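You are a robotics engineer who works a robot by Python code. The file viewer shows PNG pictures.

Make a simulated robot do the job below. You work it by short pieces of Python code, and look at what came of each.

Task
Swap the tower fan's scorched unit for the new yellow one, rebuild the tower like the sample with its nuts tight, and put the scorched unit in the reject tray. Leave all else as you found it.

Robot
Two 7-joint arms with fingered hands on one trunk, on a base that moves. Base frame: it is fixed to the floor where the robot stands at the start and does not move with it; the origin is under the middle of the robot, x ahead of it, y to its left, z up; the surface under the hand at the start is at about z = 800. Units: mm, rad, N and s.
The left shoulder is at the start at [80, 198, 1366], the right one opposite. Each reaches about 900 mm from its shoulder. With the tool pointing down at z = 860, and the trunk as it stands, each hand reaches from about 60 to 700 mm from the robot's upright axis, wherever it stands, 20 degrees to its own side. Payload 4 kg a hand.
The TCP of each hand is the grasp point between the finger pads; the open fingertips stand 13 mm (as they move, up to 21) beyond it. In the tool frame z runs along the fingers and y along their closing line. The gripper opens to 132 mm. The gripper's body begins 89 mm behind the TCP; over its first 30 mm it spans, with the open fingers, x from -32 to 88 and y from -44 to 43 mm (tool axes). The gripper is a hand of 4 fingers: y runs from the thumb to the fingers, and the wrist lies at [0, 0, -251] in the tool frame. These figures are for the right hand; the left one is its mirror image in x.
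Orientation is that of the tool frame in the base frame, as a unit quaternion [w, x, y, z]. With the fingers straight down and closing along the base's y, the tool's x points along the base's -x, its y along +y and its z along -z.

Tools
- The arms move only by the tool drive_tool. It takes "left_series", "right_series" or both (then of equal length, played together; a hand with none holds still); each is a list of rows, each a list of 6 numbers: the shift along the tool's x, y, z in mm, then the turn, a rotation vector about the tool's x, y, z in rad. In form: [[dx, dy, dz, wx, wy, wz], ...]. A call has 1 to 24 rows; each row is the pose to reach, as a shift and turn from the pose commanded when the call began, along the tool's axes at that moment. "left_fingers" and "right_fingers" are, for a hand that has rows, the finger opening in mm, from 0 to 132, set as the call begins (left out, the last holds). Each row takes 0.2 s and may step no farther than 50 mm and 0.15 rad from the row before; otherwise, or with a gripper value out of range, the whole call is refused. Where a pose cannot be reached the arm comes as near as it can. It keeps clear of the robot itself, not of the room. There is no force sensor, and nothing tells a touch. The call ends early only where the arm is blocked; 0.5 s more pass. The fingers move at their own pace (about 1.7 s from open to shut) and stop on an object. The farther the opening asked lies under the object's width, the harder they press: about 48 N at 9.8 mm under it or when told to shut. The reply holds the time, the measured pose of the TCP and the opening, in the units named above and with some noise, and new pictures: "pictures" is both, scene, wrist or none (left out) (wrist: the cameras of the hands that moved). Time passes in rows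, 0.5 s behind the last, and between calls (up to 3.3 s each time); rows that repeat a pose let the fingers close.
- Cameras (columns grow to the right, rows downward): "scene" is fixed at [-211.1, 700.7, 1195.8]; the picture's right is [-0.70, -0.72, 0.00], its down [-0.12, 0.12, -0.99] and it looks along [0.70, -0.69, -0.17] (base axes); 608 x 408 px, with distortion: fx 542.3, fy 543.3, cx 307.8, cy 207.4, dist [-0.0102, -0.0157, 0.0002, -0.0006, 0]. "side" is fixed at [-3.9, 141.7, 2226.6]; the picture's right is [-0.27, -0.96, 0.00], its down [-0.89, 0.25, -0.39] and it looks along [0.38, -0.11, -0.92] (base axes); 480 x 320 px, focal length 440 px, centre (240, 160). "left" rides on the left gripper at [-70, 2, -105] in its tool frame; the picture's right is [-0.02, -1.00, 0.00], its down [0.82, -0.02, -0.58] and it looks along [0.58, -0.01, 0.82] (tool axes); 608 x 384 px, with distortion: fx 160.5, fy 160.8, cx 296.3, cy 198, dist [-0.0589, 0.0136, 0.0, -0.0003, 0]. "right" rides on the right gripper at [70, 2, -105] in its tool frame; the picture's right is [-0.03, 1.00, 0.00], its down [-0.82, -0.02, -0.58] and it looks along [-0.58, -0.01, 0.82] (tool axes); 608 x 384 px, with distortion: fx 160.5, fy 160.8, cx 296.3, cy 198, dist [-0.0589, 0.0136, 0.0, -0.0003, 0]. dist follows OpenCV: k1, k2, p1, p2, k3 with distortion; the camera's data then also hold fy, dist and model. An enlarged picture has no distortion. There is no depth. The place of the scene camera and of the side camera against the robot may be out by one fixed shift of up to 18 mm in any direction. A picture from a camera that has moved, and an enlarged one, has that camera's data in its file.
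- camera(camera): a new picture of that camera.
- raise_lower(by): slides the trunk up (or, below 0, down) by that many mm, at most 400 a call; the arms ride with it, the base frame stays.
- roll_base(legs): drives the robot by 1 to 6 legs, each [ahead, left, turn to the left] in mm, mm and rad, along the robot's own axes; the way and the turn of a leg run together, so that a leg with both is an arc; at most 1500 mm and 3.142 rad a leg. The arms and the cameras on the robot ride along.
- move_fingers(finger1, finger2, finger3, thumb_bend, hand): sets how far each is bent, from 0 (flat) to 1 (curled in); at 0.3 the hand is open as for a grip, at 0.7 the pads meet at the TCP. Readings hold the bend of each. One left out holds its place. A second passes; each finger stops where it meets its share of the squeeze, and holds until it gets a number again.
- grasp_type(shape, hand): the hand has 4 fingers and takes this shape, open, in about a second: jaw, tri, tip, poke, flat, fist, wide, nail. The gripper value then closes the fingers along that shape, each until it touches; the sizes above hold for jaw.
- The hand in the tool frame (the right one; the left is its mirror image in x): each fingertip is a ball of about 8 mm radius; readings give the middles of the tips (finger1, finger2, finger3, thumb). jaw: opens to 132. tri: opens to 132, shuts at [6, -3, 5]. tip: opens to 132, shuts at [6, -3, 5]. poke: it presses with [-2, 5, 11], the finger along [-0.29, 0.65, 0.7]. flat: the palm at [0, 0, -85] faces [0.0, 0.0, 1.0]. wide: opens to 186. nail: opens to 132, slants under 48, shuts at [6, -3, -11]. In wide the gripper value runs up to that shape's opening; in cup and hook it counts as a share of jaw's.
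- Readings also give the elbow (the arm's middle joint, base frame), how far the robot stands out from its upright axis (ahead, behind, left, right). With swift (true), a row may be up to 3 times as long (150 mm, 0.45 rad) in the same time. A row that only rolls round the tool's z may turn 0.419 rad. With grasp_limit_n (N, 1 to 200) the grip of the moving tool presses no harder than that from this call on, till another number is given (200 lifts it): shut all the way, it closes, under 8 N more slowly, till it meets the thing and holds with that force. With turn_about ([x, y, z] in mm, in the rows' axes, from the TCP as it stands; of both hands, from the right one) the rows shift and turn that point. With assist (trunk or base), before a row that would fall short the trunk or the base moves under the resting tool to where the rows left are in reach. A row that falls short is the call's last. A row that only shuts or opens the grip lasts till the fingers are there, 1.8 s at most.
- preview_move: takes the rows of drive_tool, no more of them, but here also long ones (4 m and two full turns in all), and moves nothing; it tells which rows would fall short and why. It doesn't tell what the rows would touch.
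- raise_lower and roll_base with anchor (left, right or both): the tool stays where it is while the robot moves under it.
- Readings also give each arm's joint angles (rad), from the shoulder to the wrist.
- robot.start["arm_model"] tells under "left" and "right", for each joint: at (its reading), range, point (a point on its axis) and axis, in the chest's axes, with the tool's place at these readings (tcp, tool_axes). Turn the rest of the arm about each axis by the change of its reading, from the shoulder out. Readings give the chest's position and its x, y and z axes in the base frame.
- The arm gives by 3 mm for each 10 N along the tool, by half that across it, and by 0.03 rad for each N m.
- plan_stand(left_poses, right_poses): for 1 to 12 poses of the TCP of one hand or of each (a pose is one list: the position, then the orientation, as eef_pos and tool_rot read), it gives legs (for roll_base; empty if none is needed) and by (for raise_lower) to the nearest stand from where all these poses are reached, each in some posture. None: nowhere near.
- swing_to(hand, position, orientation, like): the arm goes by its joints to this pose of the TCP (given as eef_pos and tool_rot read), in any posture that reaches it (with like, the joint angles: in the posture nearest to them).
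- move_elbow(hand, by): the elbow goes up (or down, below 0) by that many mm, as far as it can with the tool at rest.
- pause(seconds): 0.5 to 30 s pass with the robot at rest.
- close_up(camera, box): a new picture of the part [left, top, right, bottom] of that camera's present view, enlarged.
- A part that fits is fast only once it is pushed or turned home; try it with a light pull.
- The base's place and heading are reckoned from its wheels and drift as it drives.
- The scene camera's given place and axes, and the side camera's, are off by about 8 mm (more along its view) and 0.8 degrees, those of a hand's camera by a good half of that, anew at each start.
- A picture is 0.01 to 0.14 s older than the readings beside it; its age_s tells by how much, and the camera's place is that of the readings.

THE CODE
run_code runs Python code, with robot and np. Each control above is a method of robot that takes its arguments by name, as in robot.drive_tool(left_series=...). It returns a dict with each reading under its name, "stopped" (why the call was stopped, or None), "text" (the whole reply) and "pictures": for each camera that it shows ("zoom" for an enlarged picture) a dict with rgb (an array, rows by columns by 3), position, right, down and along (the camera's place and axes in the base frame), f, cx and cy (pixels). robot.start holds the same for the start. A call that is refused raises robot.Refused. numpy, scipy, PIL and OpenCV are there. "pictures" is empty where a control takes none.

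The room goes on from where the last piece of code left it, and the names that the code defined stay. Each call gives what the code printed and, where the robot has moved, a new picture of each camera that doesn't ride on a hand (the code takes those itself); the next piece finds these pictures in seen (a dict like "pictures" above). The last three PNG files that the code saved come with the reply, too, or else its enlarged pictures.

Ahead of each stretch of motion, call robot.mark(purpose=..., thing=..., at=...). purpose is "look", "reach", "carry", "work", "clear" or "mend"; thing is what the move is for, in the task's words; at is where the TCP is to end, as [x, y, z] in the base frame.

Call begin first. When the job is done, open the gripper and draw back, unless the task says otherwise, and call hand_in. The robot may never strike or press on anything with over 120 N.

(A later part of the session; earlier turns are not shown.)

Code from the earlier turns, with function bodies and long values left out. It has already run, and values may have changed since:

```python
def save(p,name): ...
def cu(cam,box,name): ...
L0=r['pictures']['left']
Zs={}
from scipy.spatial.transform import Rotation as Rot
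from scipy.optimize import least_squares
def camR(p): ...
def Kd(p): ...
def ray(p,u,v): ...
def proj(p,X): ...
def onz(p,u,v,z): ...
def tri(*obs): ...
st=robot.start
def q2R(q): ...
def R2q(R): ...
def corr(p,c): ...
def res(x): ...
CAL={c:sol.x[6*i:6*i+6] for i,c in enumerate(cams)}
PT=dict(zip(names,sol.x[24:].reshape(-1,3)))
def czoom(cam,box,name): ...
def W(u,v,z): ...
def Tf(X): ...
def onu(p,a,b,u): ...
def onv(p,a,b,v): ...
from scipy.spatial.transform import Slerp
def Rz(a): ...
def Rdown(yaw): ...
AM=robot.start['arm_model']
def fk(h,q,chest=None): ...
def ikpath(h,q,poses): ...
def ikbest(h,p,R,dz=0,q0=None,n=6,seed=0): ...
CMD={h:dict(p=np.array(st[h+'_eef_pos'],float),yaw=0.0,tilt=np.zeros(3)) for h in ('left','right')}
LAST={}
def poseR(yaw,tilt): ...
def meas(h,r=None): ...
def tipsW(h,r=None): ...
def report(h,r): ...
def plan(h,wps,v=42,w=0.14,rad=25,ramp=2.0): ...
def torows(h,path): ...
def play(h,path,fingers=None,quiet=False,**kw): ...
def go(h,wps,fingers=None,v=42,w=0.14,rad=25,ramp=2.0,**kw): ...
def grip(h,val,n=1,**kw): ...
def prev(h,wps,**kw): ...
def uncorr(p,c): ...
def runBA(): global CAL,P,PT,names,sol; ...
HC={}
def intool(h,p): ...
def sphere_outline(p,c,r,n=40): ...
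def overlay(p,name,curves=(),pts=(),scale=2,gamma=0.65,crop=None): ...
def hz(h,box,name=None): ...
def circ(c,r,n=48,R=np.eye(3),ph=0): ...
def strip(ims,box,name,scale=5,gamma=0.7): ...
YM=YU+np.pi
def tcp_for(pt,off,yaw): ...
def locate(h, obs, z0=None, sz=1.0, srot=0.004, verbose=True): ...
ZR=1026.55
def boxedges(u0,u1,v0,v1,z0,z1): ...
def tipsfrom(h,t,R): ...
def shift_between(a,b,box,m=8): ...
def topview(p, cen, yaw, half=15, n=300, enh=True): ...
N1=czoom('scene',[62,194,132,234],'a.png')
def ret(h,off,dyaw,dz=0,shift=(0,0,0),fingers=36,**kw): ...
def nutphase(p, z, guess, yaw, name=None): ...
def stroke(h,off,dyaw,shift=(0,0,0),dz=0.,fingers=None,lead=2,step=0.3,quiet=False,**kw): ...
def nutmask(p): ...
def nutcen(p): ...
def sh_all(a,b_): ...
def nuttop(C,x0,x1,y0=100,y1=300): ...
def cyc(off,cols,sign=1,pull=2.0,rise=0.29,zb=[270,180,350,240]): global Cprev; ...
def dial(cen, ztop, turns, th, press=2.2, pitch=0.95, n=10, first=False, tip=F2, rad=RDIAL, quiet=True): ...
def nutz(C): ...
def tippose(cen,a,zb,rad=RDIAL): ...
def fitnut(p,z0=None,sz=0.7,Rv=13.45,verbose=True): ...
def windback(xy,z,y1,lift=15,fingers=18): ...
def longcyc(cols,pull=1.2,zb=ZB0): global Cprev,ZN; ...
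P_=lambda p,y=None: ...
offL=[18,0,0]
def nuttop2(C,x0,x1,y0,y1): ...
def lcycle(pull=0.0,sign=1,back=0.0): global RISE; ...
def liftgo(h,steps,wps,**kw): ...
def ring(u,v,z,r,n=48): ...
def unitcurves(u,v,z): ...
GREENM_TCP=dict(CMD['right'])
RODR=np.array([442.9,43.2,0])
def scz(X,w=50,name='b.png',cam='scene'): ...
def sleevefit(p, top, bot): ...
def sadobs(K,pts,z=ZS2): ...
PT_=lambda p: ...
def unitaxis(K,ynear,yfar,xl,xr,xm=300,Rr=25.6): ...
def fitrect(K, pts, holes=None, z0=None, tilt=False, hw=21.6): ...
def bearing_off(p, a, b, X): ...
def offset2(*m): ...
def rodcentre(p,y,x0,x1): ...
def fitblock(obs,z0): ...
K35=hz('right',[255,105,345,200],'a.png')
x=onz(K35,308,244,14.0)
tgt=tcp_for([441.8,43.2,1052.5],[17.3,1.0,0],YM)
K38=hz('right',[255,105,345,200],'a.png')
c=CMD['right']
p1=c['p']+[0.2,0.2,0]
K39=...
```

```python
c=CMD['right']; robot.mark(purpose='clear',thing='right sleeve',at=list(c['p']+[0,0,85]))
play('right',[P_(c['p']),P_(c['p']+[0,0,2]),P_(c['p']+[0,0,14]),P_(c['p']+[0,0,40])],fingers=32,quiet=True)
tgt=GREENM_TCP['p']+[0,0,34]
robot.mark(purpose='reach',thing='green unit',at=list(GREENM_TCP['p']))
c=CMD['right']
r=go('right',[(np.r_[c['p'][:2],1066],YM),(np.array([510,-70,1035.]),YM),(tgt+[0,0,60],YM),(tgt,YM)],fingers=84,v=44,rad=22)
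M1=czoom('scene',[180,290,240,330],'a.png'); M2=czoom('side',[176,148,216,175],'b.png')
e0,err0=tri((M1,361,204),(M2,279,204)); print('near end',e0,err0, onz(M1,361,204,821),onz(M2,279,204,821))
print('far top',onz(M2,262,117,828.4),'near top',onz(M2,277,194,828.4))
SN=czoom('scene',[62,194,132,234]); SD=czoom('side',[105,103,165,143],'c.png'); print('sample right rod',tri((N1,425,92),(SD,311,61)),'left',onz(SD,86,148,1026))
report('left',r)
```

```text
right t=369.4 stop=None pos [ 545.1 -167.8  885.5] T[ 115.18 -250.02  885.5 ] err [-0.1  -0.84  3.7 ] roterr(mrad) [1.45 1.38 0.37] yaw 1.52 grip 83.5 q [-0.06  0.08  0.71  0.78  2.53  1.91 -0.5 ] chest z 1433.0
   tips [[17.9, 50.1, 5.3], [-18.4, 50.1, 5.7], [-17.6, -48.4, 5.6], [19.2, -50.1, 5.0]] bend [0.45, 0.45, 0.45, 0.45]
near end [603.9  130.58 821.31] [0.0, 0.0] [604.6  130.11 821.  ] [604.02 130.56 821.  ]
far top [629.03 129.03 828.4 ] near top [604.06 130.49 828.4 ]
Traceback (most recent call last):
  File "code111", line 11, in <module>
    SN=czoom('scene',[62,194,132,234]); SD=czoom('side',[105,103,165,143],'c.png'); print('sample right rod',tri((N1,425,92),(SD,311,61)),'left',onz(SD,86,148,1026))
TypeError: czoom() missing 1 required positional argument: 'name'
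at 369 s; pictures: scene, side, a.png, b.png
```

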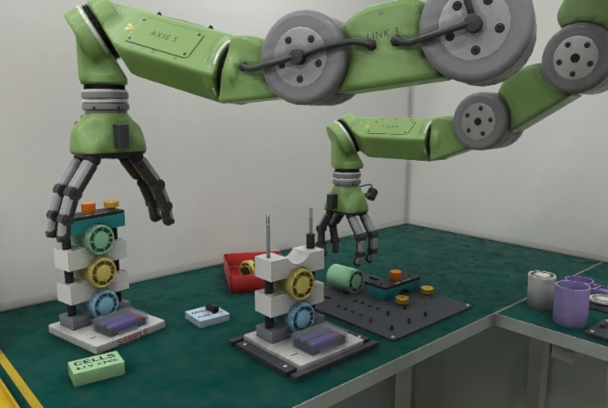

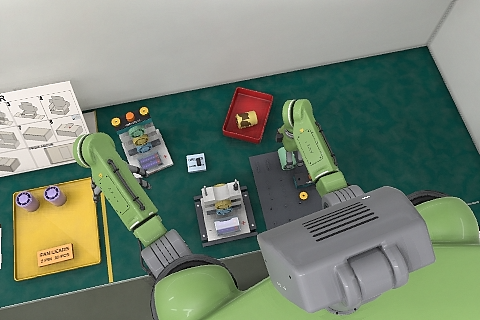

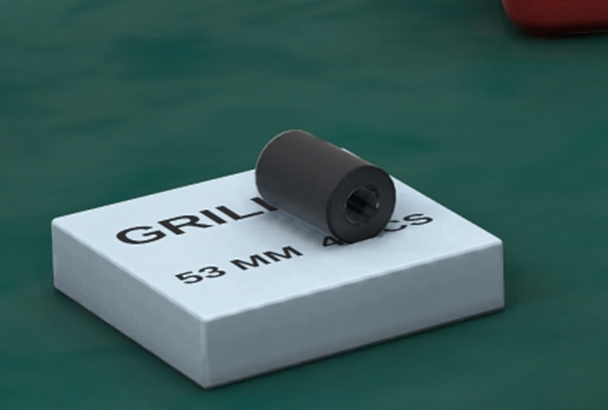

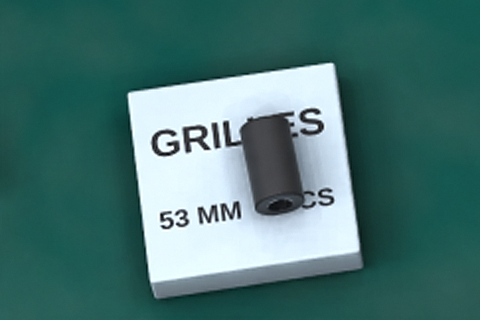

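```python
SD=czoom('side',[105,103,165,143],'c.png'); print('sample right rod',tri((N1,425,92),(SD,311,61)),'left',onz(SD,86,148,1026))
report('left',LAST['r']); rr=LAST['r']; ql=np.array(rr['left_joint angles']); dzt=rr['chest position'][2]-st['chest position'][2]
def jpoints(h,q,dz):
    m=AM[h]; R=np.eye(3); t=np.zeros(3); out=[]
    for i in range(7):
        a=np.array(m['axis'][i]);a/=np.linalg.norm(a);p=np.array(m['point'][i]); out.append(R@p+t)
        Ri=Rot.from_rotvec(a*(q[i]-m['at'][i])).as_matrix(); t=t+R@(p-Ri@p); R=R@Ri
    return np.array(out)+np.array(st['chest position'])+[0,0,dz]
SLV=np.array([616.6,129.8,821.0])
q,e,mg=ikbest('left',SLV+[-10,0,7],Rdown(-0.06),dzt,ql); print(q,e,mg); print(jpoints('left',q,dzt))
def Rhor(a,up=1):
    z=np.array([np.cos(a),np.sin(a),0]); x=np.array([0,0,-1.0*up]); return np.array([x,np.cross(z,x),z]).T
for a in (-0.6,-0.9,-1.2,-1.57):
  for up in (1,-1):
    qq=q.copy(); R1=Rhor(a,up); sl=Slerp([0,1],Rot.from_matrix([Rdown(-0.06),R1]))
    for s in np.linspace(0,1,7):
        qq,e,mg=ikbest('left',(1-s)*np.array([560,190,1000.])+s*np.array([446,140,1060.]),sl(s).as_matrix(),dzt,qq)
    q2,e2,mg2=ikbest('left',np.array([446,140,975.]),R1,dzt,qq)
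    print(a,up,qq,round(e,1),round(mg,2),'|',q2,round(e2,1),round(mg2,2))
c=CMD['left']
prev('left',[(np.array([560,200,1020.]),-0.03),(SLV+[-10,0,90],-0.06),(SLV+[-10,0,7],-0.06)])
```

```text
sample right rod (array([ 741.84,  257.01, 1026.58]), [0.1, 0.1]) left [ 727.7  348.  1026. ]
left t=369.4 stop=None pos [ 503.8  366.  1040. ] T[  45.08  280.77 1040.  ] err [0.6 0.5 3.4] roterr(mrad) [ 0.  0. -2.] yaw 0.00 grip 132.1 q [ 0.38 -0.13  1.36  0.61  0.86 -2.33  2.05] chest z 1433.0
   tips [[-18.3, 73.8, 5.4], [18.0, 74.3, 5.3], [17.8, -73.5, 5.7], [-18.1, -74.3, 4.7]] bend [0.3, 0.3, 0.3, 0.3]
[-0.13  0.72  0.02  0.51  0.43 -1.49  2.07] 0.0003232446330992237 0.47109844158924485
[[  80.    197.4  1533.5 ]
 [  80.32  197.48 1433.5 ]
 [ 191.03  183.34 1307.89]
 [ 330.77  165.45 1209.71]
 [ 411.8   155.06 1145.32]
 [ 607.52  129.96 1081.16]
 [ 607.79  130.   1011.16]]
-0.6 1 [ 0.49 -0.58  0.19  1.87  1.98 -1.29  0.26] 0.0 0.58 | [ 0.49 -0.51  0.24  1.49  2.12 -1.32 -0.03] 0.0 0.64
-0.6 -1 [ 0.46 -1.15  1.37  0.92  2.19 -1.32  3.  ] 11.0 0.0 | [ 0.49 -0.94  1.36  0.46  2.3  -1.43  2.81] 0.0 0.2
-0.9 1 [ 0.59 -0.43  0.32  1.63  2.13 -1.8   0.52] 0.0 0.72 | [ 0.59 -0.37  0.38  1.23  2.16 -1.8   0.23] 0.0 0.7
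-0.9 -1 [ 0.53 -0.87  1.66  0.17  2.25 -1.75  3.  ] 34.6 0.0 | [ 0.59 -0.63  1.39  0.09  2.2  -1.82  3.  ] 0.0 0.0
-1.2 1 [ 0.57 -0.44  0.86  0.99  2.32 -2.21  0.62] 0.0 0.54 | [ 0.57 -0.21  0.58  0.81  2.26 -2.19  0.37] 0.0 0.6
-1.2 -1 [ 0.49 -0.72  1.66  0.03  2.19 -1.9   3.  ] 72.3 0.0 | [ 0.53 -0.29  1.11  0.03  2.17 -2.02  3.  ] 41.4 0.0
-1.57 1 [ 0.49 -0.11  1.06  0.27  2.57 -2.74  0.79] 0.0 0.12 | [ 0.49  0.21  0.46  0.37  2.4  -2.63  0.51] 0.0 0.23
-1.57 -1 [ 0.45  1.11 -0.45  0.03  2.13 -2.41  3.  ] 82.1 0.0 | [ 0.48  1.05 -0.45  0.03  2.05 -2.36  3.  ] 13.9 0.0
12 every row is in reach
left fingertips at the last pose, as now bent (base frame): [[628.0, 203.0, 823.0], [592.0, 205.0, 823.0], [583.0, 58.0, 823.0], [619.0, 55.0, 823.0]]
at 369 s; pictures: scene, side, c.png
```

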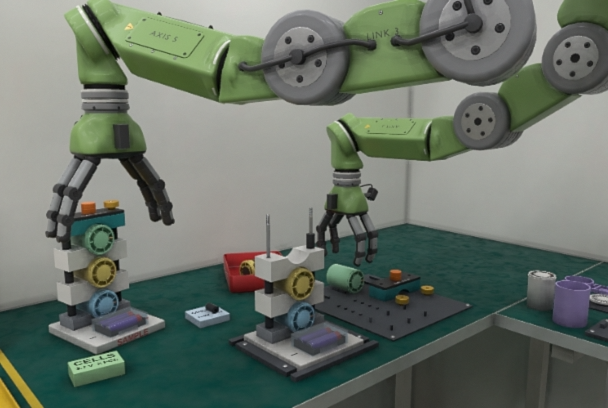

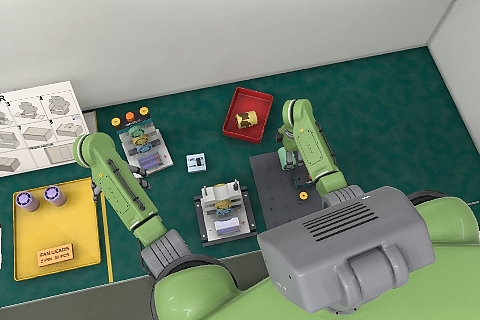

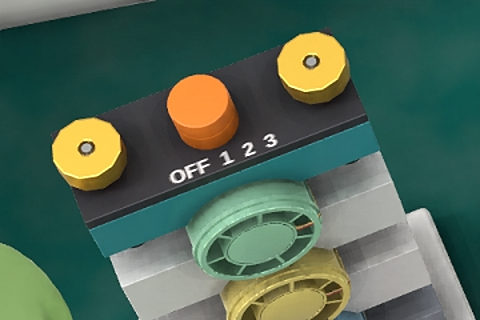

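```python
robot.mark(purpose='mend',thing='left sleeve',at=list(SLV+[-6,0,7]))
r=robot.grasp_type(shape='nail',hand='left'); LAST['r']=r; report('left',r)
CMD['left']['p']=np.array([503.2,365.5,1036.6])
r=go('left',[(np.array([565,205,1015.]),-0.03),(SLV+[-10,0,100],-0.06),(SLV+[-10,0,38],-0.06)],fingers=26,v=44,rad=50)
Rcl=Rot.from_matrix(q2R(st['left_tool_rot']).T@camR(L0)).as_matrix()
HC['left']=dict(p=q2R(st['left_tool_rot']).T@(L0['position']-np.array(st['left_eef_pos']))+Rcl@CAL['L'][:3],R=Rcl@Rot.from_rotvec(CAL['L'][3:]).as_matrix()); print(HC['left']['p'])
J1=hz('left',[235,110,365,240],'a.png'); tp=np.array(r['left_fingertips'])
overlay(J1,'a.png',[sphere_outline(J1,t,8) for t in tp],proj(J1,tp))
M4=czoom('scene',[160,250,260,335],'b.png')
```

```text
left t=370.3 stop=None pos [ 503.9  365.9 1039.9] T[  45.18  280.67 1039.9 ] err [0.7 0.4 3.3] roterr(mrad) [ 0.  0. -2.] yaw 0.00 grip 132.1 q [ 0.38 -0.13  1.36  0.61  0.86 -2.33  2.05] chest z 1432.9
   tips [[-18.3, 73.8, 5.4], [18.0, 74.3, 5.3], [17.8, -73.5, 5.7], [-18.1, -74.3, 4.7]] bend [0.3, 0.3, 0.3, 0.3]
left t=373.5 stop=None pos [604.9 129.4 858.3] T[158.82  49.98 858.3 ] err [-1.7 -0.4 -0.7] roterr(mrad) [ 1.88 -4.06 -1.98] yaw -0.06 grip 23.8 q [-0.13  0.49  0.5   0.32  0.46 -1.56  2.1 ] chest z 1434.2
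   tips [[-18.0, 21.0, -11.4], [18.2, 20.8, -11.1], [17.6, -21.4, -11.0], [-18.2, -20.1, -11.7]] bend [0.67, 0.67, 0.68, 0.52]
[ -68.06    2.83 -105.01]
at 374 s; pictures: scene, side, a.png, b.png
```

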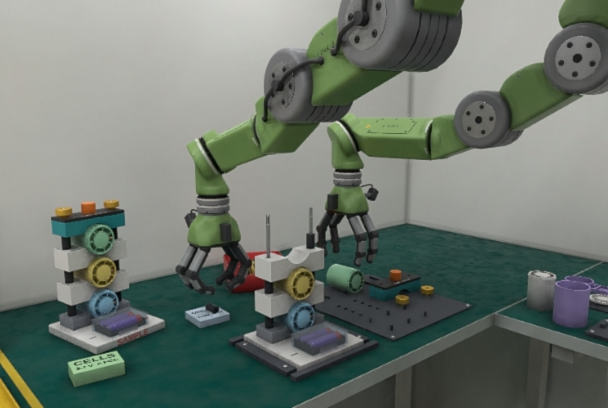

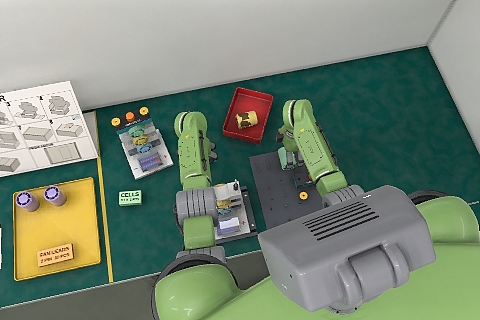

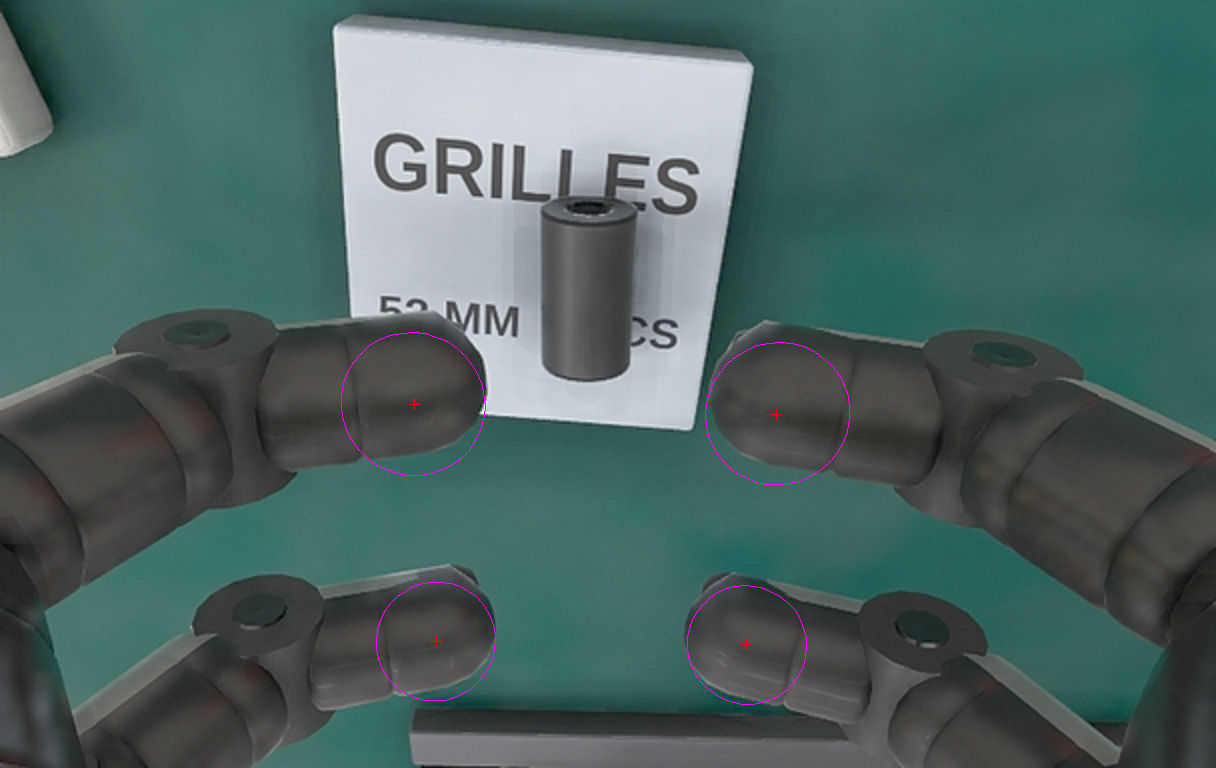

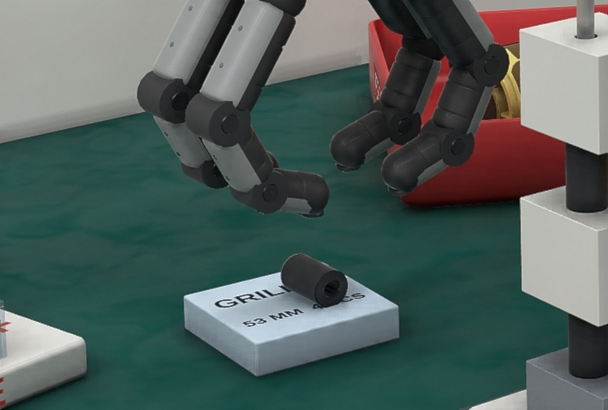

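```python
tl0=np.array(st['left_fingertips']); seen_=[(415,387),(436,633),(745,639),(780,397)]
def fcal(x):
    q=dict(J1); q['position']=x; q0=intool('left',Zs['fL']); q0['position']=x
    return np.r_[(proj(q,tp)-np.array(seen_)/2).ravel()/1.5,(proj(q0,tl0)-np.array([(105,153),(131,229),(463,239),(492,165)])).ravel()/3]
s=least_squares(fcal,HC['left']['p']); print(s.x,s.fun.round(1)); HC['left']['p']=s.x; J1=intool('left',J1)
for zb in (43,44.5,46):
    cs=[onz(J1,*np.array(a)/2,zb) for a in [(334,29),(752,65),(693,430)]]; print(zb,np.linalg.norm(cs[0]-cs[1]),np.linalg.norm(cs[2]-cs[1]))
print('true',np.linalg.norm(PT['gTL']-PT['gTR']),np.linalg.norm(PT['gTR']-PT['gBR']))
zb=44.7; far=onz(J1,589/2,224/2,zb-14.8); near=onz(J1,586/2,380/2,zb-14.8); print('far top',far,'near top',near)
print('sides',onz(J1,541/2,290/2,zb-7.4),onz(J1,633/2,290/2,zb-7.4))
c=CMD['left']; g=far+(near-far)/np.linalg.norm(near-far)*9.5
pL=c['p']+Rdown(c['yaw'])@np.array([g[0]-18,g[1],zb+2]); print(g,pL)
prev('left',[(pL+[0,0,25],None),(pL,None)],v=12)
```

```text
[ -66.12    2.92 -104.59] [-0.8  1.2 -0.3 -0.4  1.3 -1.1  0.1  1.1  0.  -1.  -0.2 -0.6 -1.2 -1.5  0.7 -0.9]
43 59.81686411003888 60.357264649695914
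44.5 60.42480509593759 60.970697926802906
46 61.032746081836294 61.5841312039099
true 61.73982587472151 61.515435853286135
far top [-24.28   1.47  29.9 ] near top [ 0.59  1.15 29.9 ]
sides [-11.29   8.68  37.3 ] [-11.74  -5.93  37.3 ]
[-14.78   1.35  29.9 ] [639.41 129.18 812.3 ]
8 left hand would fall short: row 4, 5, 6, 7, 8 (row 4: the arm is stretched; short by 4.0 mm and 0.0 rad; the last pose is in reach with the trunk moved by -50.0 mm; with assist the robot looks for a place from which the rows are in reach)
left fingertips at the last pose, as now bent (base frame): [[658.0, 149.0, 824.0], [622.0, 152.0, 824.0], [620.0, 110.0, 824.0], [656.0, 109.0, 824.0]]
at 374 s; pictures: scene, side
```

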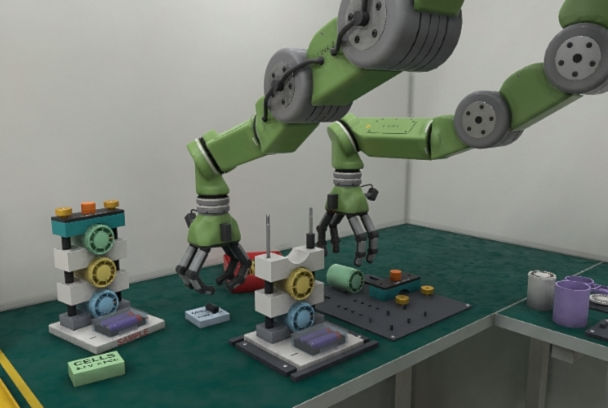

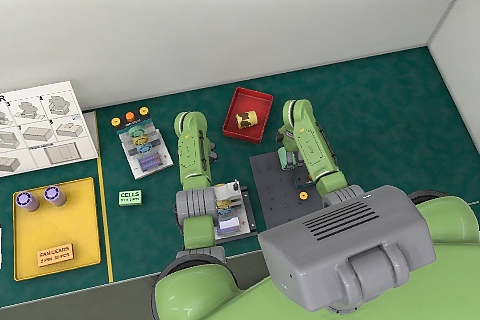

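```python
r=robot.raise_lower(by=-50,anchor='both'); LAST['r']=r; report('left',r); report('right',r)
prev('left',[(pL+[0,0,25],None),(pL,None)],v=12)
r=go('left',[(pL+[0,0,26],None),(pL+[0,0,8],None)],v=14,rad=12,ramp=1.5)
J2=hz('left',[250,165,345,255],'a.png'); M5=czoom('scene',[165,275,245,329],'b.png')
```

```text
left t=375.4 stop=None pos [604.9 130.6 855.6] T[158.76  51.18 855.6 ] err [-1.7  0.8 -3.4] roterr(mrad) [ 1.94 -2.06  0.02] yaw -0.06 grip 23.8 q [-0.13  0.4   0.59  0.46  0.53 -1.74  2.17] chest z 1396.4
   tips [[-18.0, 21.0, -11.4], [18.2, 20.8, -11.1], [17.6, -21.4, -11.0], [-18.2, -20.1, -11.7]] bend [0.67, 0.67, 0.68, 0.52]
right t=375.4 stop=None pos [ 544.5 -168.1  882.5] T[ 114.6  -250.35  882.5 ] err [-0.7  -1.14  0.7 ] roterr(mrad) [1.45 1.38 0.37] yaw 1.52 grip 83.5 q [-0.06  0.04  0.78  0.84  2.45  2.05 -0.58] chest z 1396.4
   tips [[17.9, 50.1, 5.3], [-18.4, 50.1, 5.7], [-17.6, -48.4, 5.6], [19.2, -50.1, 5.0]] bend [0.45, 0.45, 0.45, 0.45]
8 left hand would fall short: row 7, 8 (row 7: the arm is stretched; short by 7.0 mm and 0.0 rad; the last pose is in reach with the trunk moved by -150.0 mm; with assist the robot looks for a place from which the rows are in reach)
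left fingertips at the last pose, as now bent (base frame): [[657.0, 150.0, 823.0], [621.0, 152.0, 823.0], [618.0, 110.0, 822.0], [654.0, 109.0, 822.0]]
left t=377.2 stop=None pos [637.6 130.4 817.3] T[191.42  52.75 817.3 ] err [-1.81  1.22 -3.  ] roterr(mrad) [ 1.88 -4.06  0.02] yaw -0.06 grip 23.8 q [-0.12  0.99 -0.07  0.22  0.38 -1.34  2.01] chest z 1395.3
   tips [[-18.0, 21.0, -11.4], [18.2, 20.8, -11.1], [17.6, -21.4, -11.0], [-18.2, -20.1, -11.7]] bend [0.67, 0.67, 0.68, 0.52]
at 377 s; pictures: scene, side, a.png, b.png
```

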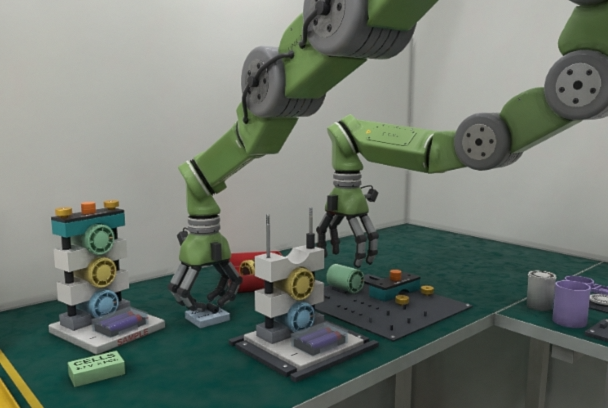

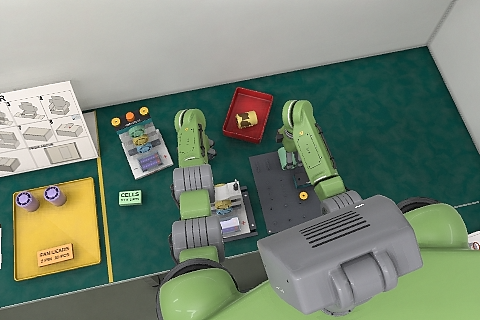

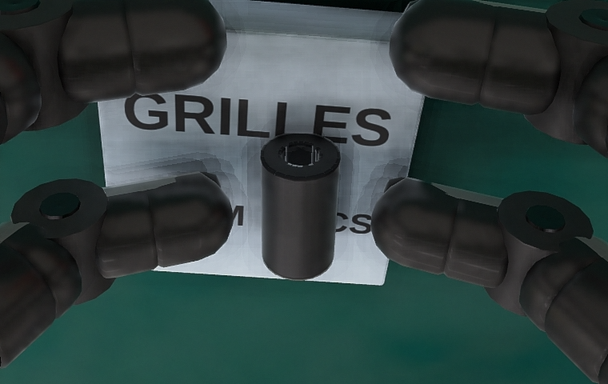

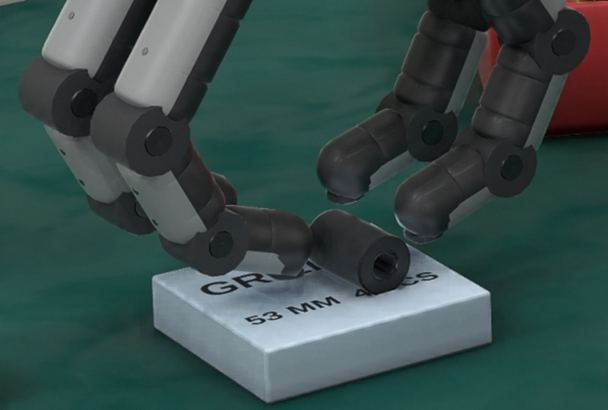

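```python
tw=tipsW('left'); print(tw)
overlay(M5,'b.png',[sphere_outline(M5,t,8) for t in tw],proj(M5,list(tw)),crop=(170,120,520,330),scale=3)
o,w=ray(M5,290,277); k=((tw[1]+[0,-2,0]-o)[:2]@w[:2])/(w[:2]@w[:2]); print('nail bottom',o+k*w)
for z in (-4,-3,-2): print(z,'sleeve dia',np.linalg.norm(onz(J2,261,205,z)-onz(J2,337,205,z)),'face centre',onz(J2,300,156,z))
for z in (3,4,5,6): print(z,onz(J2,384,286,z),onz(J2,425,100,z))
c=CMD['left']; prev('left',[(c['p']-[0,0,5],None)],v=3)
```

```text
[[656.78 150.26 828.82]
 [620.63 152.23 828.37]
 [618.7  110.07 828.19]
 [654.51 109.22 829.03]]
nail bottom [619.17 148.01 818.61]
-4 sleeve dia 14.75150931696178 face centre [ 7.98  0.71 -4.  ]
-3 sleeve dia 14.898160888084366 face centre [ 8.72  0.69 -3.  ]
-2 sleeve dia 15.044812459206952 face centre [ 9.46  0.67 -2.  ]
3 [ 49.32 -19.72   3.  ] [ -0.52 -22.26   3.  ]
4 [ 50.4  -19.94   4.  ] [  0.09 -22.49   4.  ]
5 [ 51.47 -20.15   5.  ] [  0.7  -22.73   5.  ]
6 [ 52.54 -20.36   6.  ] [  1.31 -22.96   6.  ]
4 left hand would fall short: row 3, 4 (row 3: the arm is stretched; short by 4.0 mm and 0.0 rad; the last pose is in reach with the trunk moved by -150.0 mm; with assist the robot looks for a place from which the rows are in reach)
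left fingertips at the last pose, as now bent (base frame): [[657.0, 150.0, 826.0], [621.0, 152.0, 826.0], [618.0, 110.0, 825.0], [654.0, 109.0, 825.0]]
at 377 s; pictures: scene, side, b.png
```

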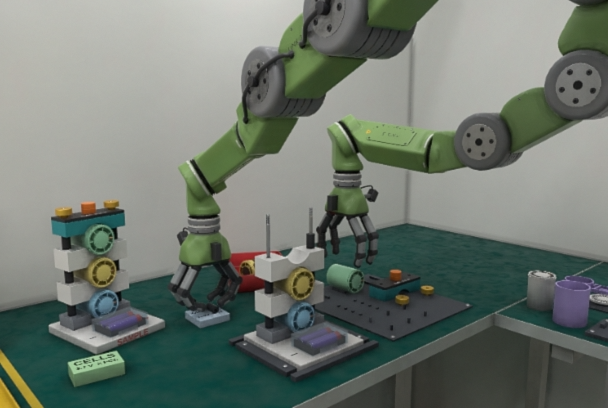

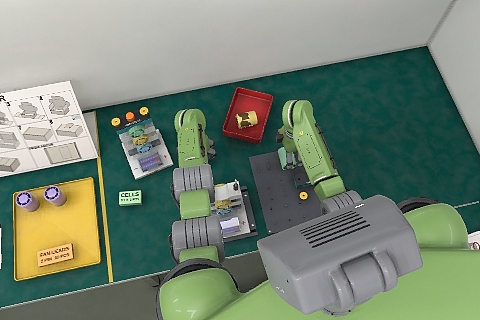

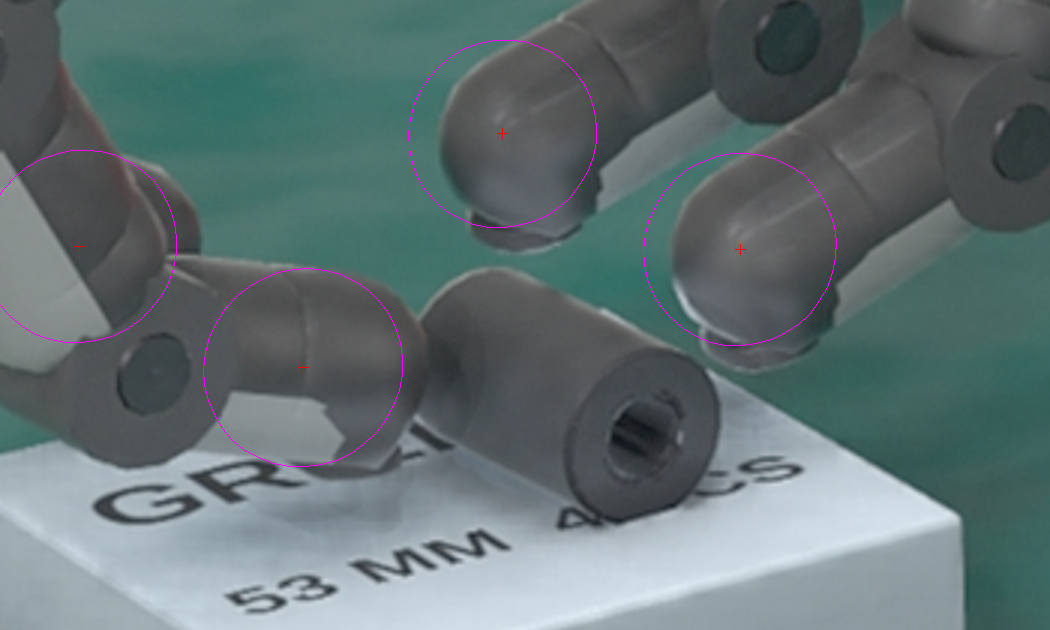

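```python
r=robot.raise_lower(by=-5.5); LAST['r']=r
for h in CMD: CMD[h]['p'][2]-=5.5; report(h,r)
J3=hz('left',[250,165,345,255],'a.png'); M6=czoom('scene',[165,275,245,329],'b.png')
print(shift_between(M5,M6,(195,225,300,262),m=30),shift_between(M5,M6,(230,330,300,405),m=10))
```

```text
left t=378.0 stop=None pos [638.5 129.3 810.6] T[192.38  51.7  810.6 ] err [-0.91  0.12 -4.2 ] roterr(mrad) [-0.18 -5.99 -1.98] yaw -0.06 grip 23.8 q [-0.12  1.02 -0.16  0.29  0.38 -1.35  2.01] chest z 1393.2
   tips [[-18.0, 21.0, -11.4], [18.2, 20.8, -11.1], [17.6, -21.4, -11.0], [-18.2, -20.1, -11.7]] bend [0.67, 0.67, 0.68, 0.52]
right t=378.0 stop=None pos [ 544.3 -170.3  877.6] T[ 114.52 -252.56  877.6 ] err [-0.9  -3.34  1.3 ] roterr(mrad) [ 2.83 -0.08  0.37] yaw 1.52 grip 83.5 q [-0.06  0.04  0.78  0.85  2.45  2.05 -0.57] chest z 1393.2
   tips [[17.9, 50.1, 5.3], [-18.4, 50.1, 5.7], [-17.6, -48.4, 5.6], [19.2, -50.1, 5.0]] bend [0.45, 0.45, 0.45, 0.45]
(array([ 0.83, 22.17]), 0.98) (array([0., 0.]), 1.0)
at 378 s; pictures: scene, side, a.png, b.png
```

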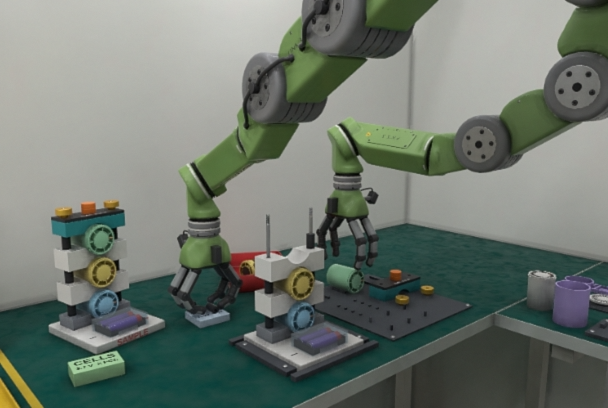

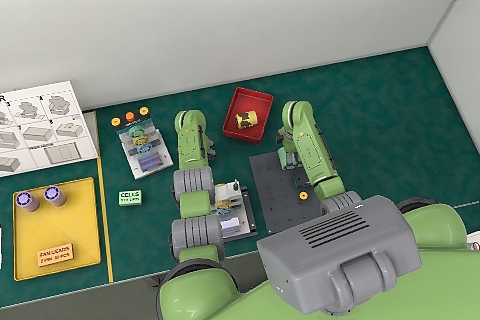

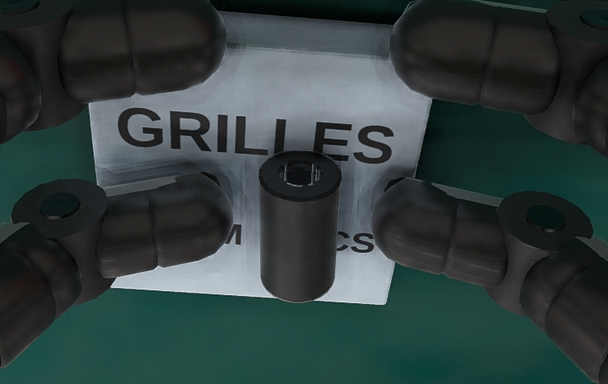

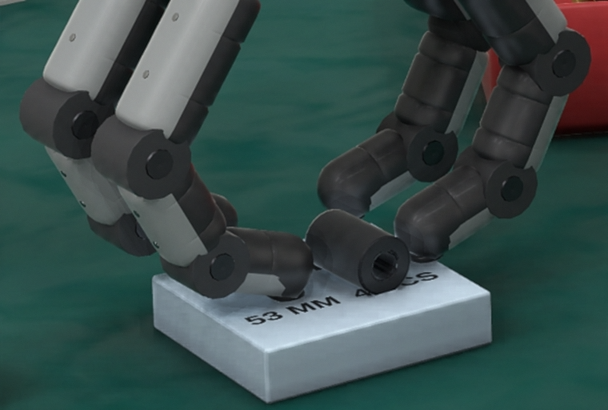

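```python
PL=lambda p: np.r_[p,CMD['left']['yaw'],CMD['left']['tilt']]
c=CMD['left']; r=play('left',[PL(c['p'])],fingers=0,grasp_limit_n=7)
J4=hz('left',[250,165,345,255],'c.png')
c=CMD['left']; r=play('left',[PL(c['p']+[0,0,s]) for s in (3,9,16)])
J5=hz('left',[250,165,345,255],'a.png'); M7=czoom('scene',[165,270,245,324],'b.png')
```

```text
left t=379.8 stop=None pos [638.4 129.3 810.5] T[192.28  51.69 810.5 ] err [-1.01  0.12 -4.3 ] roterr(mrad) [-0.18 -5.99 -1.98] yaw -0.06 grip 4.1 q [-0.12  1.02 -0.16  0.29  0.38 -1.35  2.01] chest z 1393.2
   tips [[-18.0, 4.7, -11.5], [17.6, 13.2, -12.4], [17.9, -13.3, -12.0], [-18.3, -7.5, -12.3]] bend [0.76, 0.73, 0.73, 0.87]
left t=381.9 stop=None pos [636.3 128.9 830.9] T[190.21  51.18 830.9 ] err [-3.11 -0.28  0.1 ] roterr(mrad) [-0.12 -4.   -1.98] yaw -0.06 grip 4.0 q [-0.12  0.8   0.01  0.52  0.47 -1.58  2.1 ] chest z 1396.1
   tips [[-18.0, 4.7, -11.5], [17.6, 13.2, -12.4], [17.9, -13.3, -12.0], [-18.3, -7.5, -12.3]] bend [0.76, 0.73, 0.73, 0.87]
at 382 s; pictures: scene, side, c.png, a.png, b.png
```

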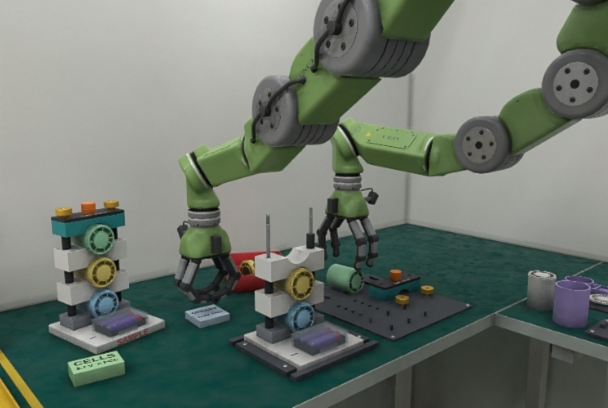

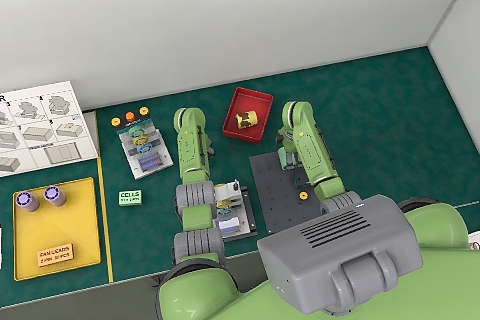

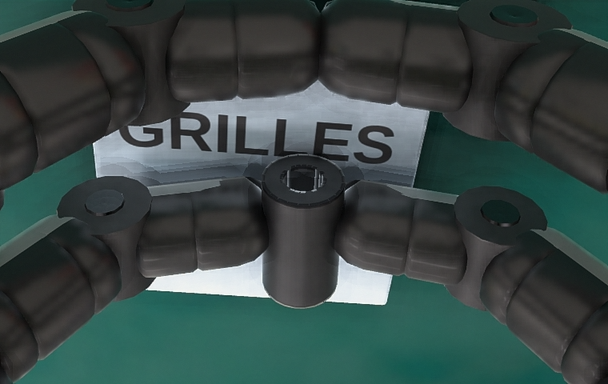

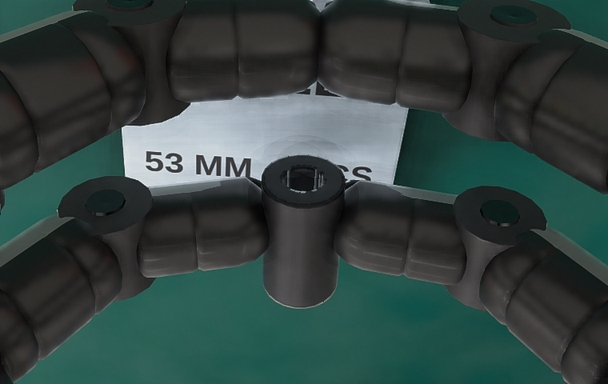

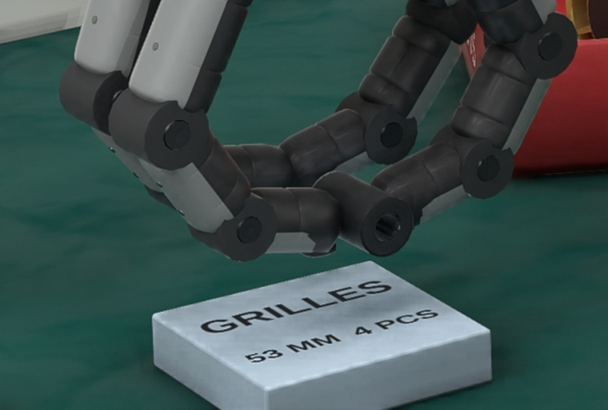

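```python
aL=-1.2
def tiltv(a,f): return f*np.pi/2*np.array([np.sin(a),-np.cos(a),0])
RH=poseR(aL,tiltv(aL,1)); print(RH.round(2))
ROD_L=W(0.5,46.4,0); SLOFF=np.array([33.5,0.6,-10.5])
tgtL=ROD_L+[1,0,1026.5+9]-RH@SLOFF; print(tgtL)
c=CMD['left']
wps=[(c['p']+[-12,8,70],-0.15,tiltv(-0.15,0.08)),(np.array([565,175,1015.]),-0.7,tiltv(-0.7,0.55)),(tgtL+[45,22,32],aL,tiltv(aL,1)),(tgtL+[0,0,18],aL,tiltv(aL,1)),(tgtL,aL,tiltv(aL,1))]
prev('left',wps,v=30,w=0.12,rad=30,ramp=2.5)
```

```text
[[ 0.    0.93  0.36]
 [ 0.    0.36 -0.93]
 [-1.    0.   -0.  ]]
[ 450.86  124.38 1069.  ]
23 every row is in reach
left fingertips at the last pose, as now bent (base frame): [[447.0, 137.0, 1087.0], [455.0, 140.0, 1051.0], [431.0, 131.0, 1051.0], [436.0, 133.0, 1087.0]]
at 382 s; pictures: scene, side
```

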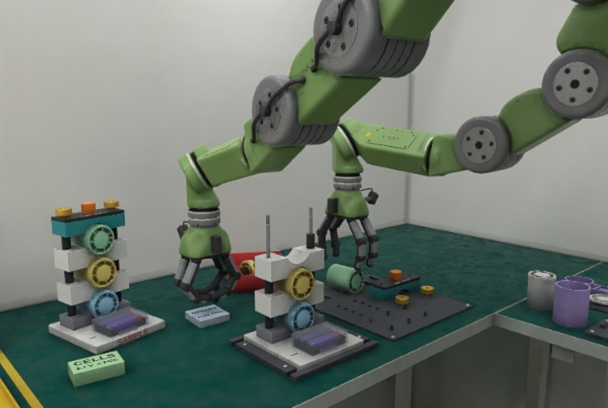

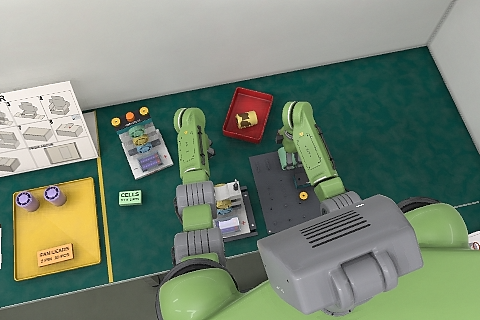

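```python
print(CMD)
print(wps, aL, tiltv, tgtL, ROD_L, SLOFF)
import inspect
r=robot.camera(camera='scene')
from PIL import Image
Image.fromarray(r['pictures']['scene']['rgb']).save('s0.png')
```

```text
{'left': {'p': array([639.41, 129.18, 830.8 ]), 'yaw': -0.06, 'tilt': array([0., 0., 0.])}, 'right': {'p': array([ 545.2 , -166.96,  876.3 ]), 'yaw': 1.5166911199830724, 'tilt': array([0., 0., 0.])}}
[(array([627.41, 137.18, 900.8 ]), -0.15, array([-0.02, -0.12,  0.  ])), (array([ 565.,  175., 1015.]), -0.7, array([-0.56, -0.66,  0.  ])), (array([ 495.86,  146.38, 1101.  ]), -1.2, array([-1.46, -0.57,  0.  ])), (array([ 450.86,  124.38, 1087.  ]), -1.2, array([-1.46, -0.57,  0.  ])), (array([ 450.86,  124.38, 1069.  ]), -1.2, array([-1.46, -0.57,  0.  ]))] -1.2 <function tiltv at 0x7fb3136f3100> [ 450.86  124.38 1069.  ] [446.61 134.39   0.  ] [ 33.5   0.6 -10.5]
at 382 s; pictures: s0.png
```

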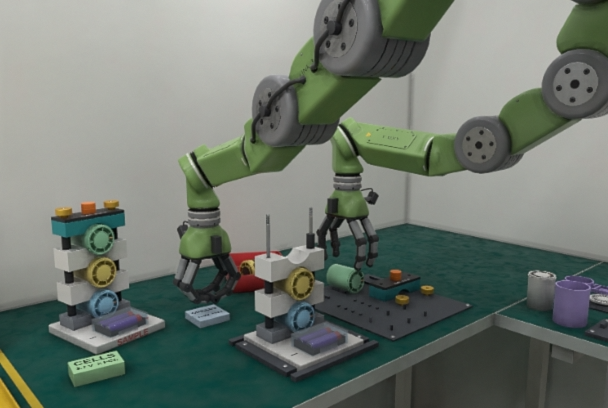

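```python
robot.mark(purpose='mend',thing='left sleeve',at=[float(x) for x in tgtL])
r=go('left',wps,v=30,w=0.12,rad=30,ramp=2.5)
print(r['text'])
F1=scz([ROD_L[0],ROD_L[1],1035],60,'a.png')
F2=hz('left',[200,100,400,230],'b.png')
F3=scz([ROD_L[0],ROD_L[1],1035],80,'c.png',cam='side')
```

```text
left t=387.4 stop=None pos [ 445.7  124.6 1068.5] T[   0.12   36.58 1068.5 ] err [-5.16  0.22 -0.5 ] roterr(mrad) [ 2.33 -1.6  -2.68] yaw -1.20 grip 3.9 q [ 0.53 -0.3   0.46  1.51  2.34 -2.16  0.84] chest z 1397.4
   tips [[-18.0, 4.7, -11.5], [17.6, 13.2, -12.4], [17.9, -13.3, -12.0], [-18.3, -7.5, -12.3]] bend [0.76, 0.73, 0.73, 0.87]
clock: 387.4
left_eef_pos: [445.7, 124.6, 1068.5]
left_tool_rot: [0.583, 0.401, 0.583, -0.399]
left_grip_width: 3.9
left_shape: nail
left_bend: [0.76, 0.73, 0.73, 0.87]
left_fingertips: [[-18.0, 4.7, -11.5], [17.6, 13.2, -12.4], [17.9, -13.3, -12.0], [-18.3, -7.5, -12.3]]
left_joint angles: [0.532, -0.305, 0.459, 1.513, 2.337, -2.157, 0.843]
left_elbow: [90.3, 204.0, 1075.8]
right_eef_pos: [543.9, -168.0, 875.2]
right_tool_rot: [0.001, -0.688, 0.726, 0.001]
right_grip_width: 83.5
right_shape: jaw
right_bend: [0.45, 0.45, 0.45, 0.45]
right_fingertips: [[17.9, 50.1, 5.3], [-18.4, 50.1, 5.7], [-17.6, -48.4, 5.6], [19.2, -50.1, 5.0]]
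right_joint angles: [-0.061, 0.068, 0.712, 0.887, 2.456, 2.049, -0.574]
right_elbow: [237.9, -189.0, 1133.0]
left joints allow a turn about the tool's z of: [3.84, -2.269]
trunk travel left (down, up): [-806.0, 34.0]
robot x, y, heading: [0.4, -2.5, -0.0]
stands out: [617.0, 275.0, 416.0, 275.0]
chest position: [2.0, 0.0, 1397.4]
chest axes: [[1.0, 0.0, -0.0021], [0.0, 1.0, -0.0004], [0.0021, 0.0004, 1.0]]
at 387 s; pictures: scene, side, a.png, b.png, c.png
```

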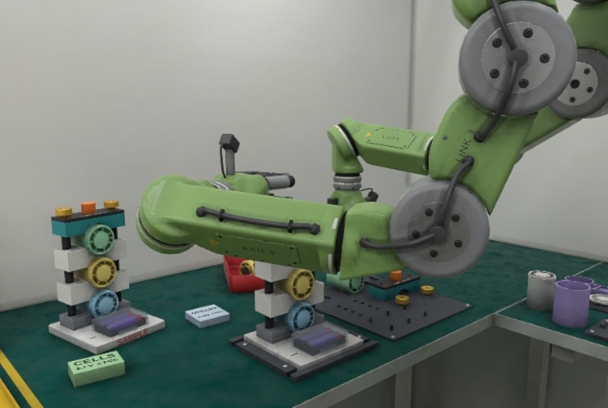

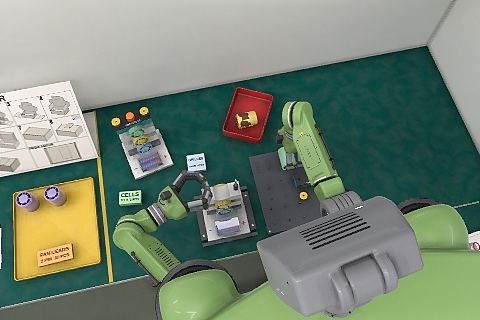

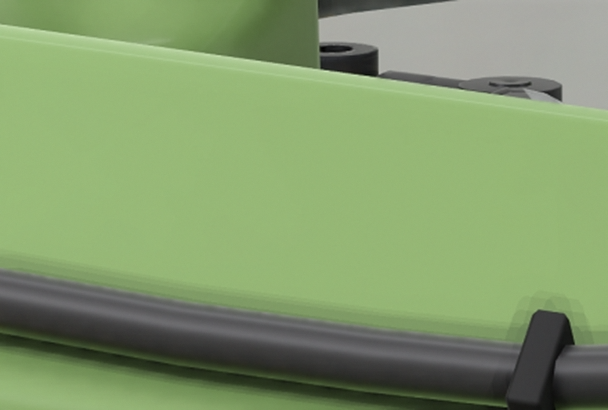

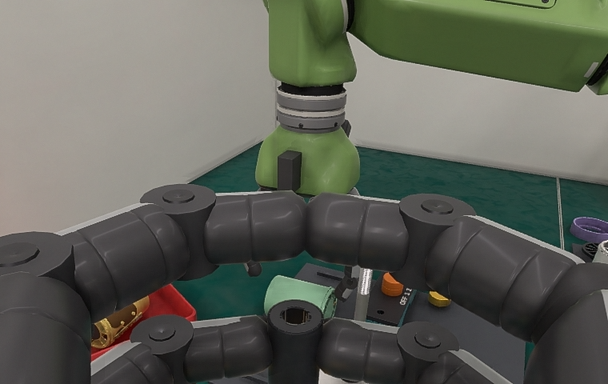

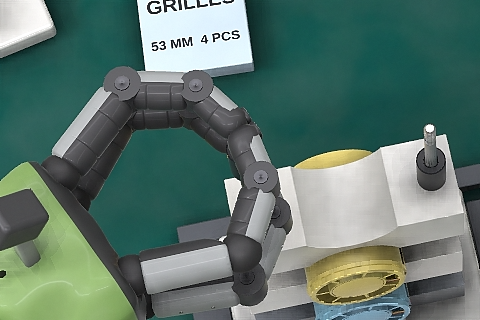

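```python
F4=hz('left',[246,185,346,250],'a.png')
F5=hz('left',[200,160,400,290],'b.png')
r=robot.camera(camera='left'); print(r['text']); save(r['pictures']['left'],'c.png')
print(CAL)
```

```text
taken
{'S': array([ 2.83, -0.21, 14.1 , -0.01,  0.01, -0.  ]), 'D': array([-9.27, -1.24,  2.03,  0.  , -0.  ,  0.  ]), 'L': array([-1.11,  0.75,  0.51,  0.  ,  0.  , -0.  ]), 'R': array([-3.76, -2.59,  5.22,  0.  ,  0.  , -0.  ])}
at 387 s; pictures: a.png, b.png, c.png
```

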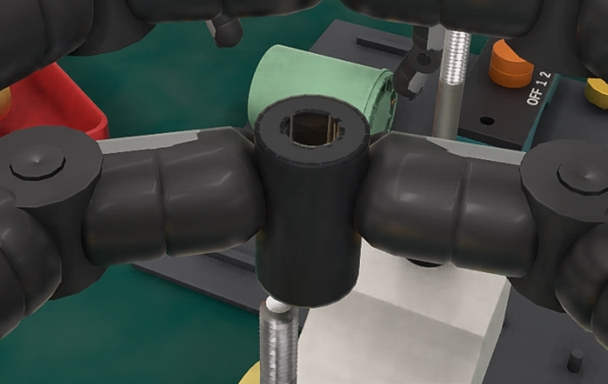

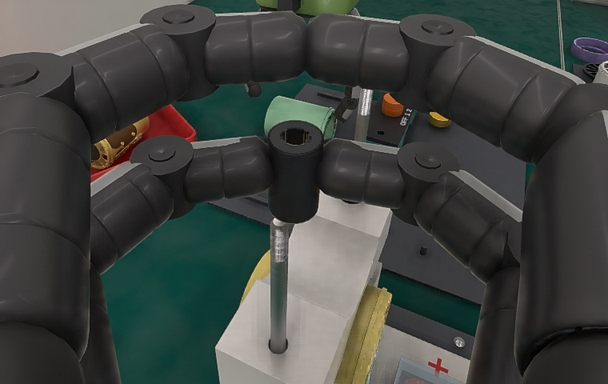

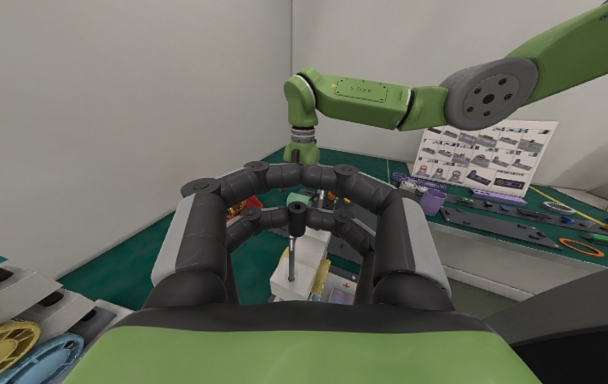

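```python
def onx(p,u,v,x):
    o,w=ray(p,u,v); return o+w*(x-o[0])/w[0]
im=Image.fromarray(F4['rgb']).crop((220,70,400,384)).resize((720,1256),Image.LANCZOS); im.save('a.png')
im=Image.fromarray(F5['rgb']).crop((230,200,330,384)).resize((600,1104),Image.LANCZOS); im.save('b.png')
print(onx(F4,279,303,42), onx(F5,278,346,113.5), onx(F4,312,127,8), onx(F4,309,275,33.5))
print(HC['left'])
p,R=meas('left',LAST['r']); print(p,R, R.T@(np.array([ROD_L[0],ROD_L[1],ZR])-p))
```

```text
[42.    3.89 -9.42] [113.5    3.49 -10.02] [  8.     0.12 -10.19] [ 33.5   -0.31 -11.64]
{'p': array([ -66.12,    2.92, -104.59]), 'R': array([[-0.03,  0.82,  0.57],
       [-1.  , -0.03, -0.02],
       [ 0.  , -0.57,  0.82]])}
[ 445.7  124.6 1068.5] [[ 0.    0.93  0.36]
 [ 0.    0.36 -0.93]
 [-1.    0.   -0.  ]] [41.97  4.28 -8.74]
at 387 s; pictures: a.png, b.png
```

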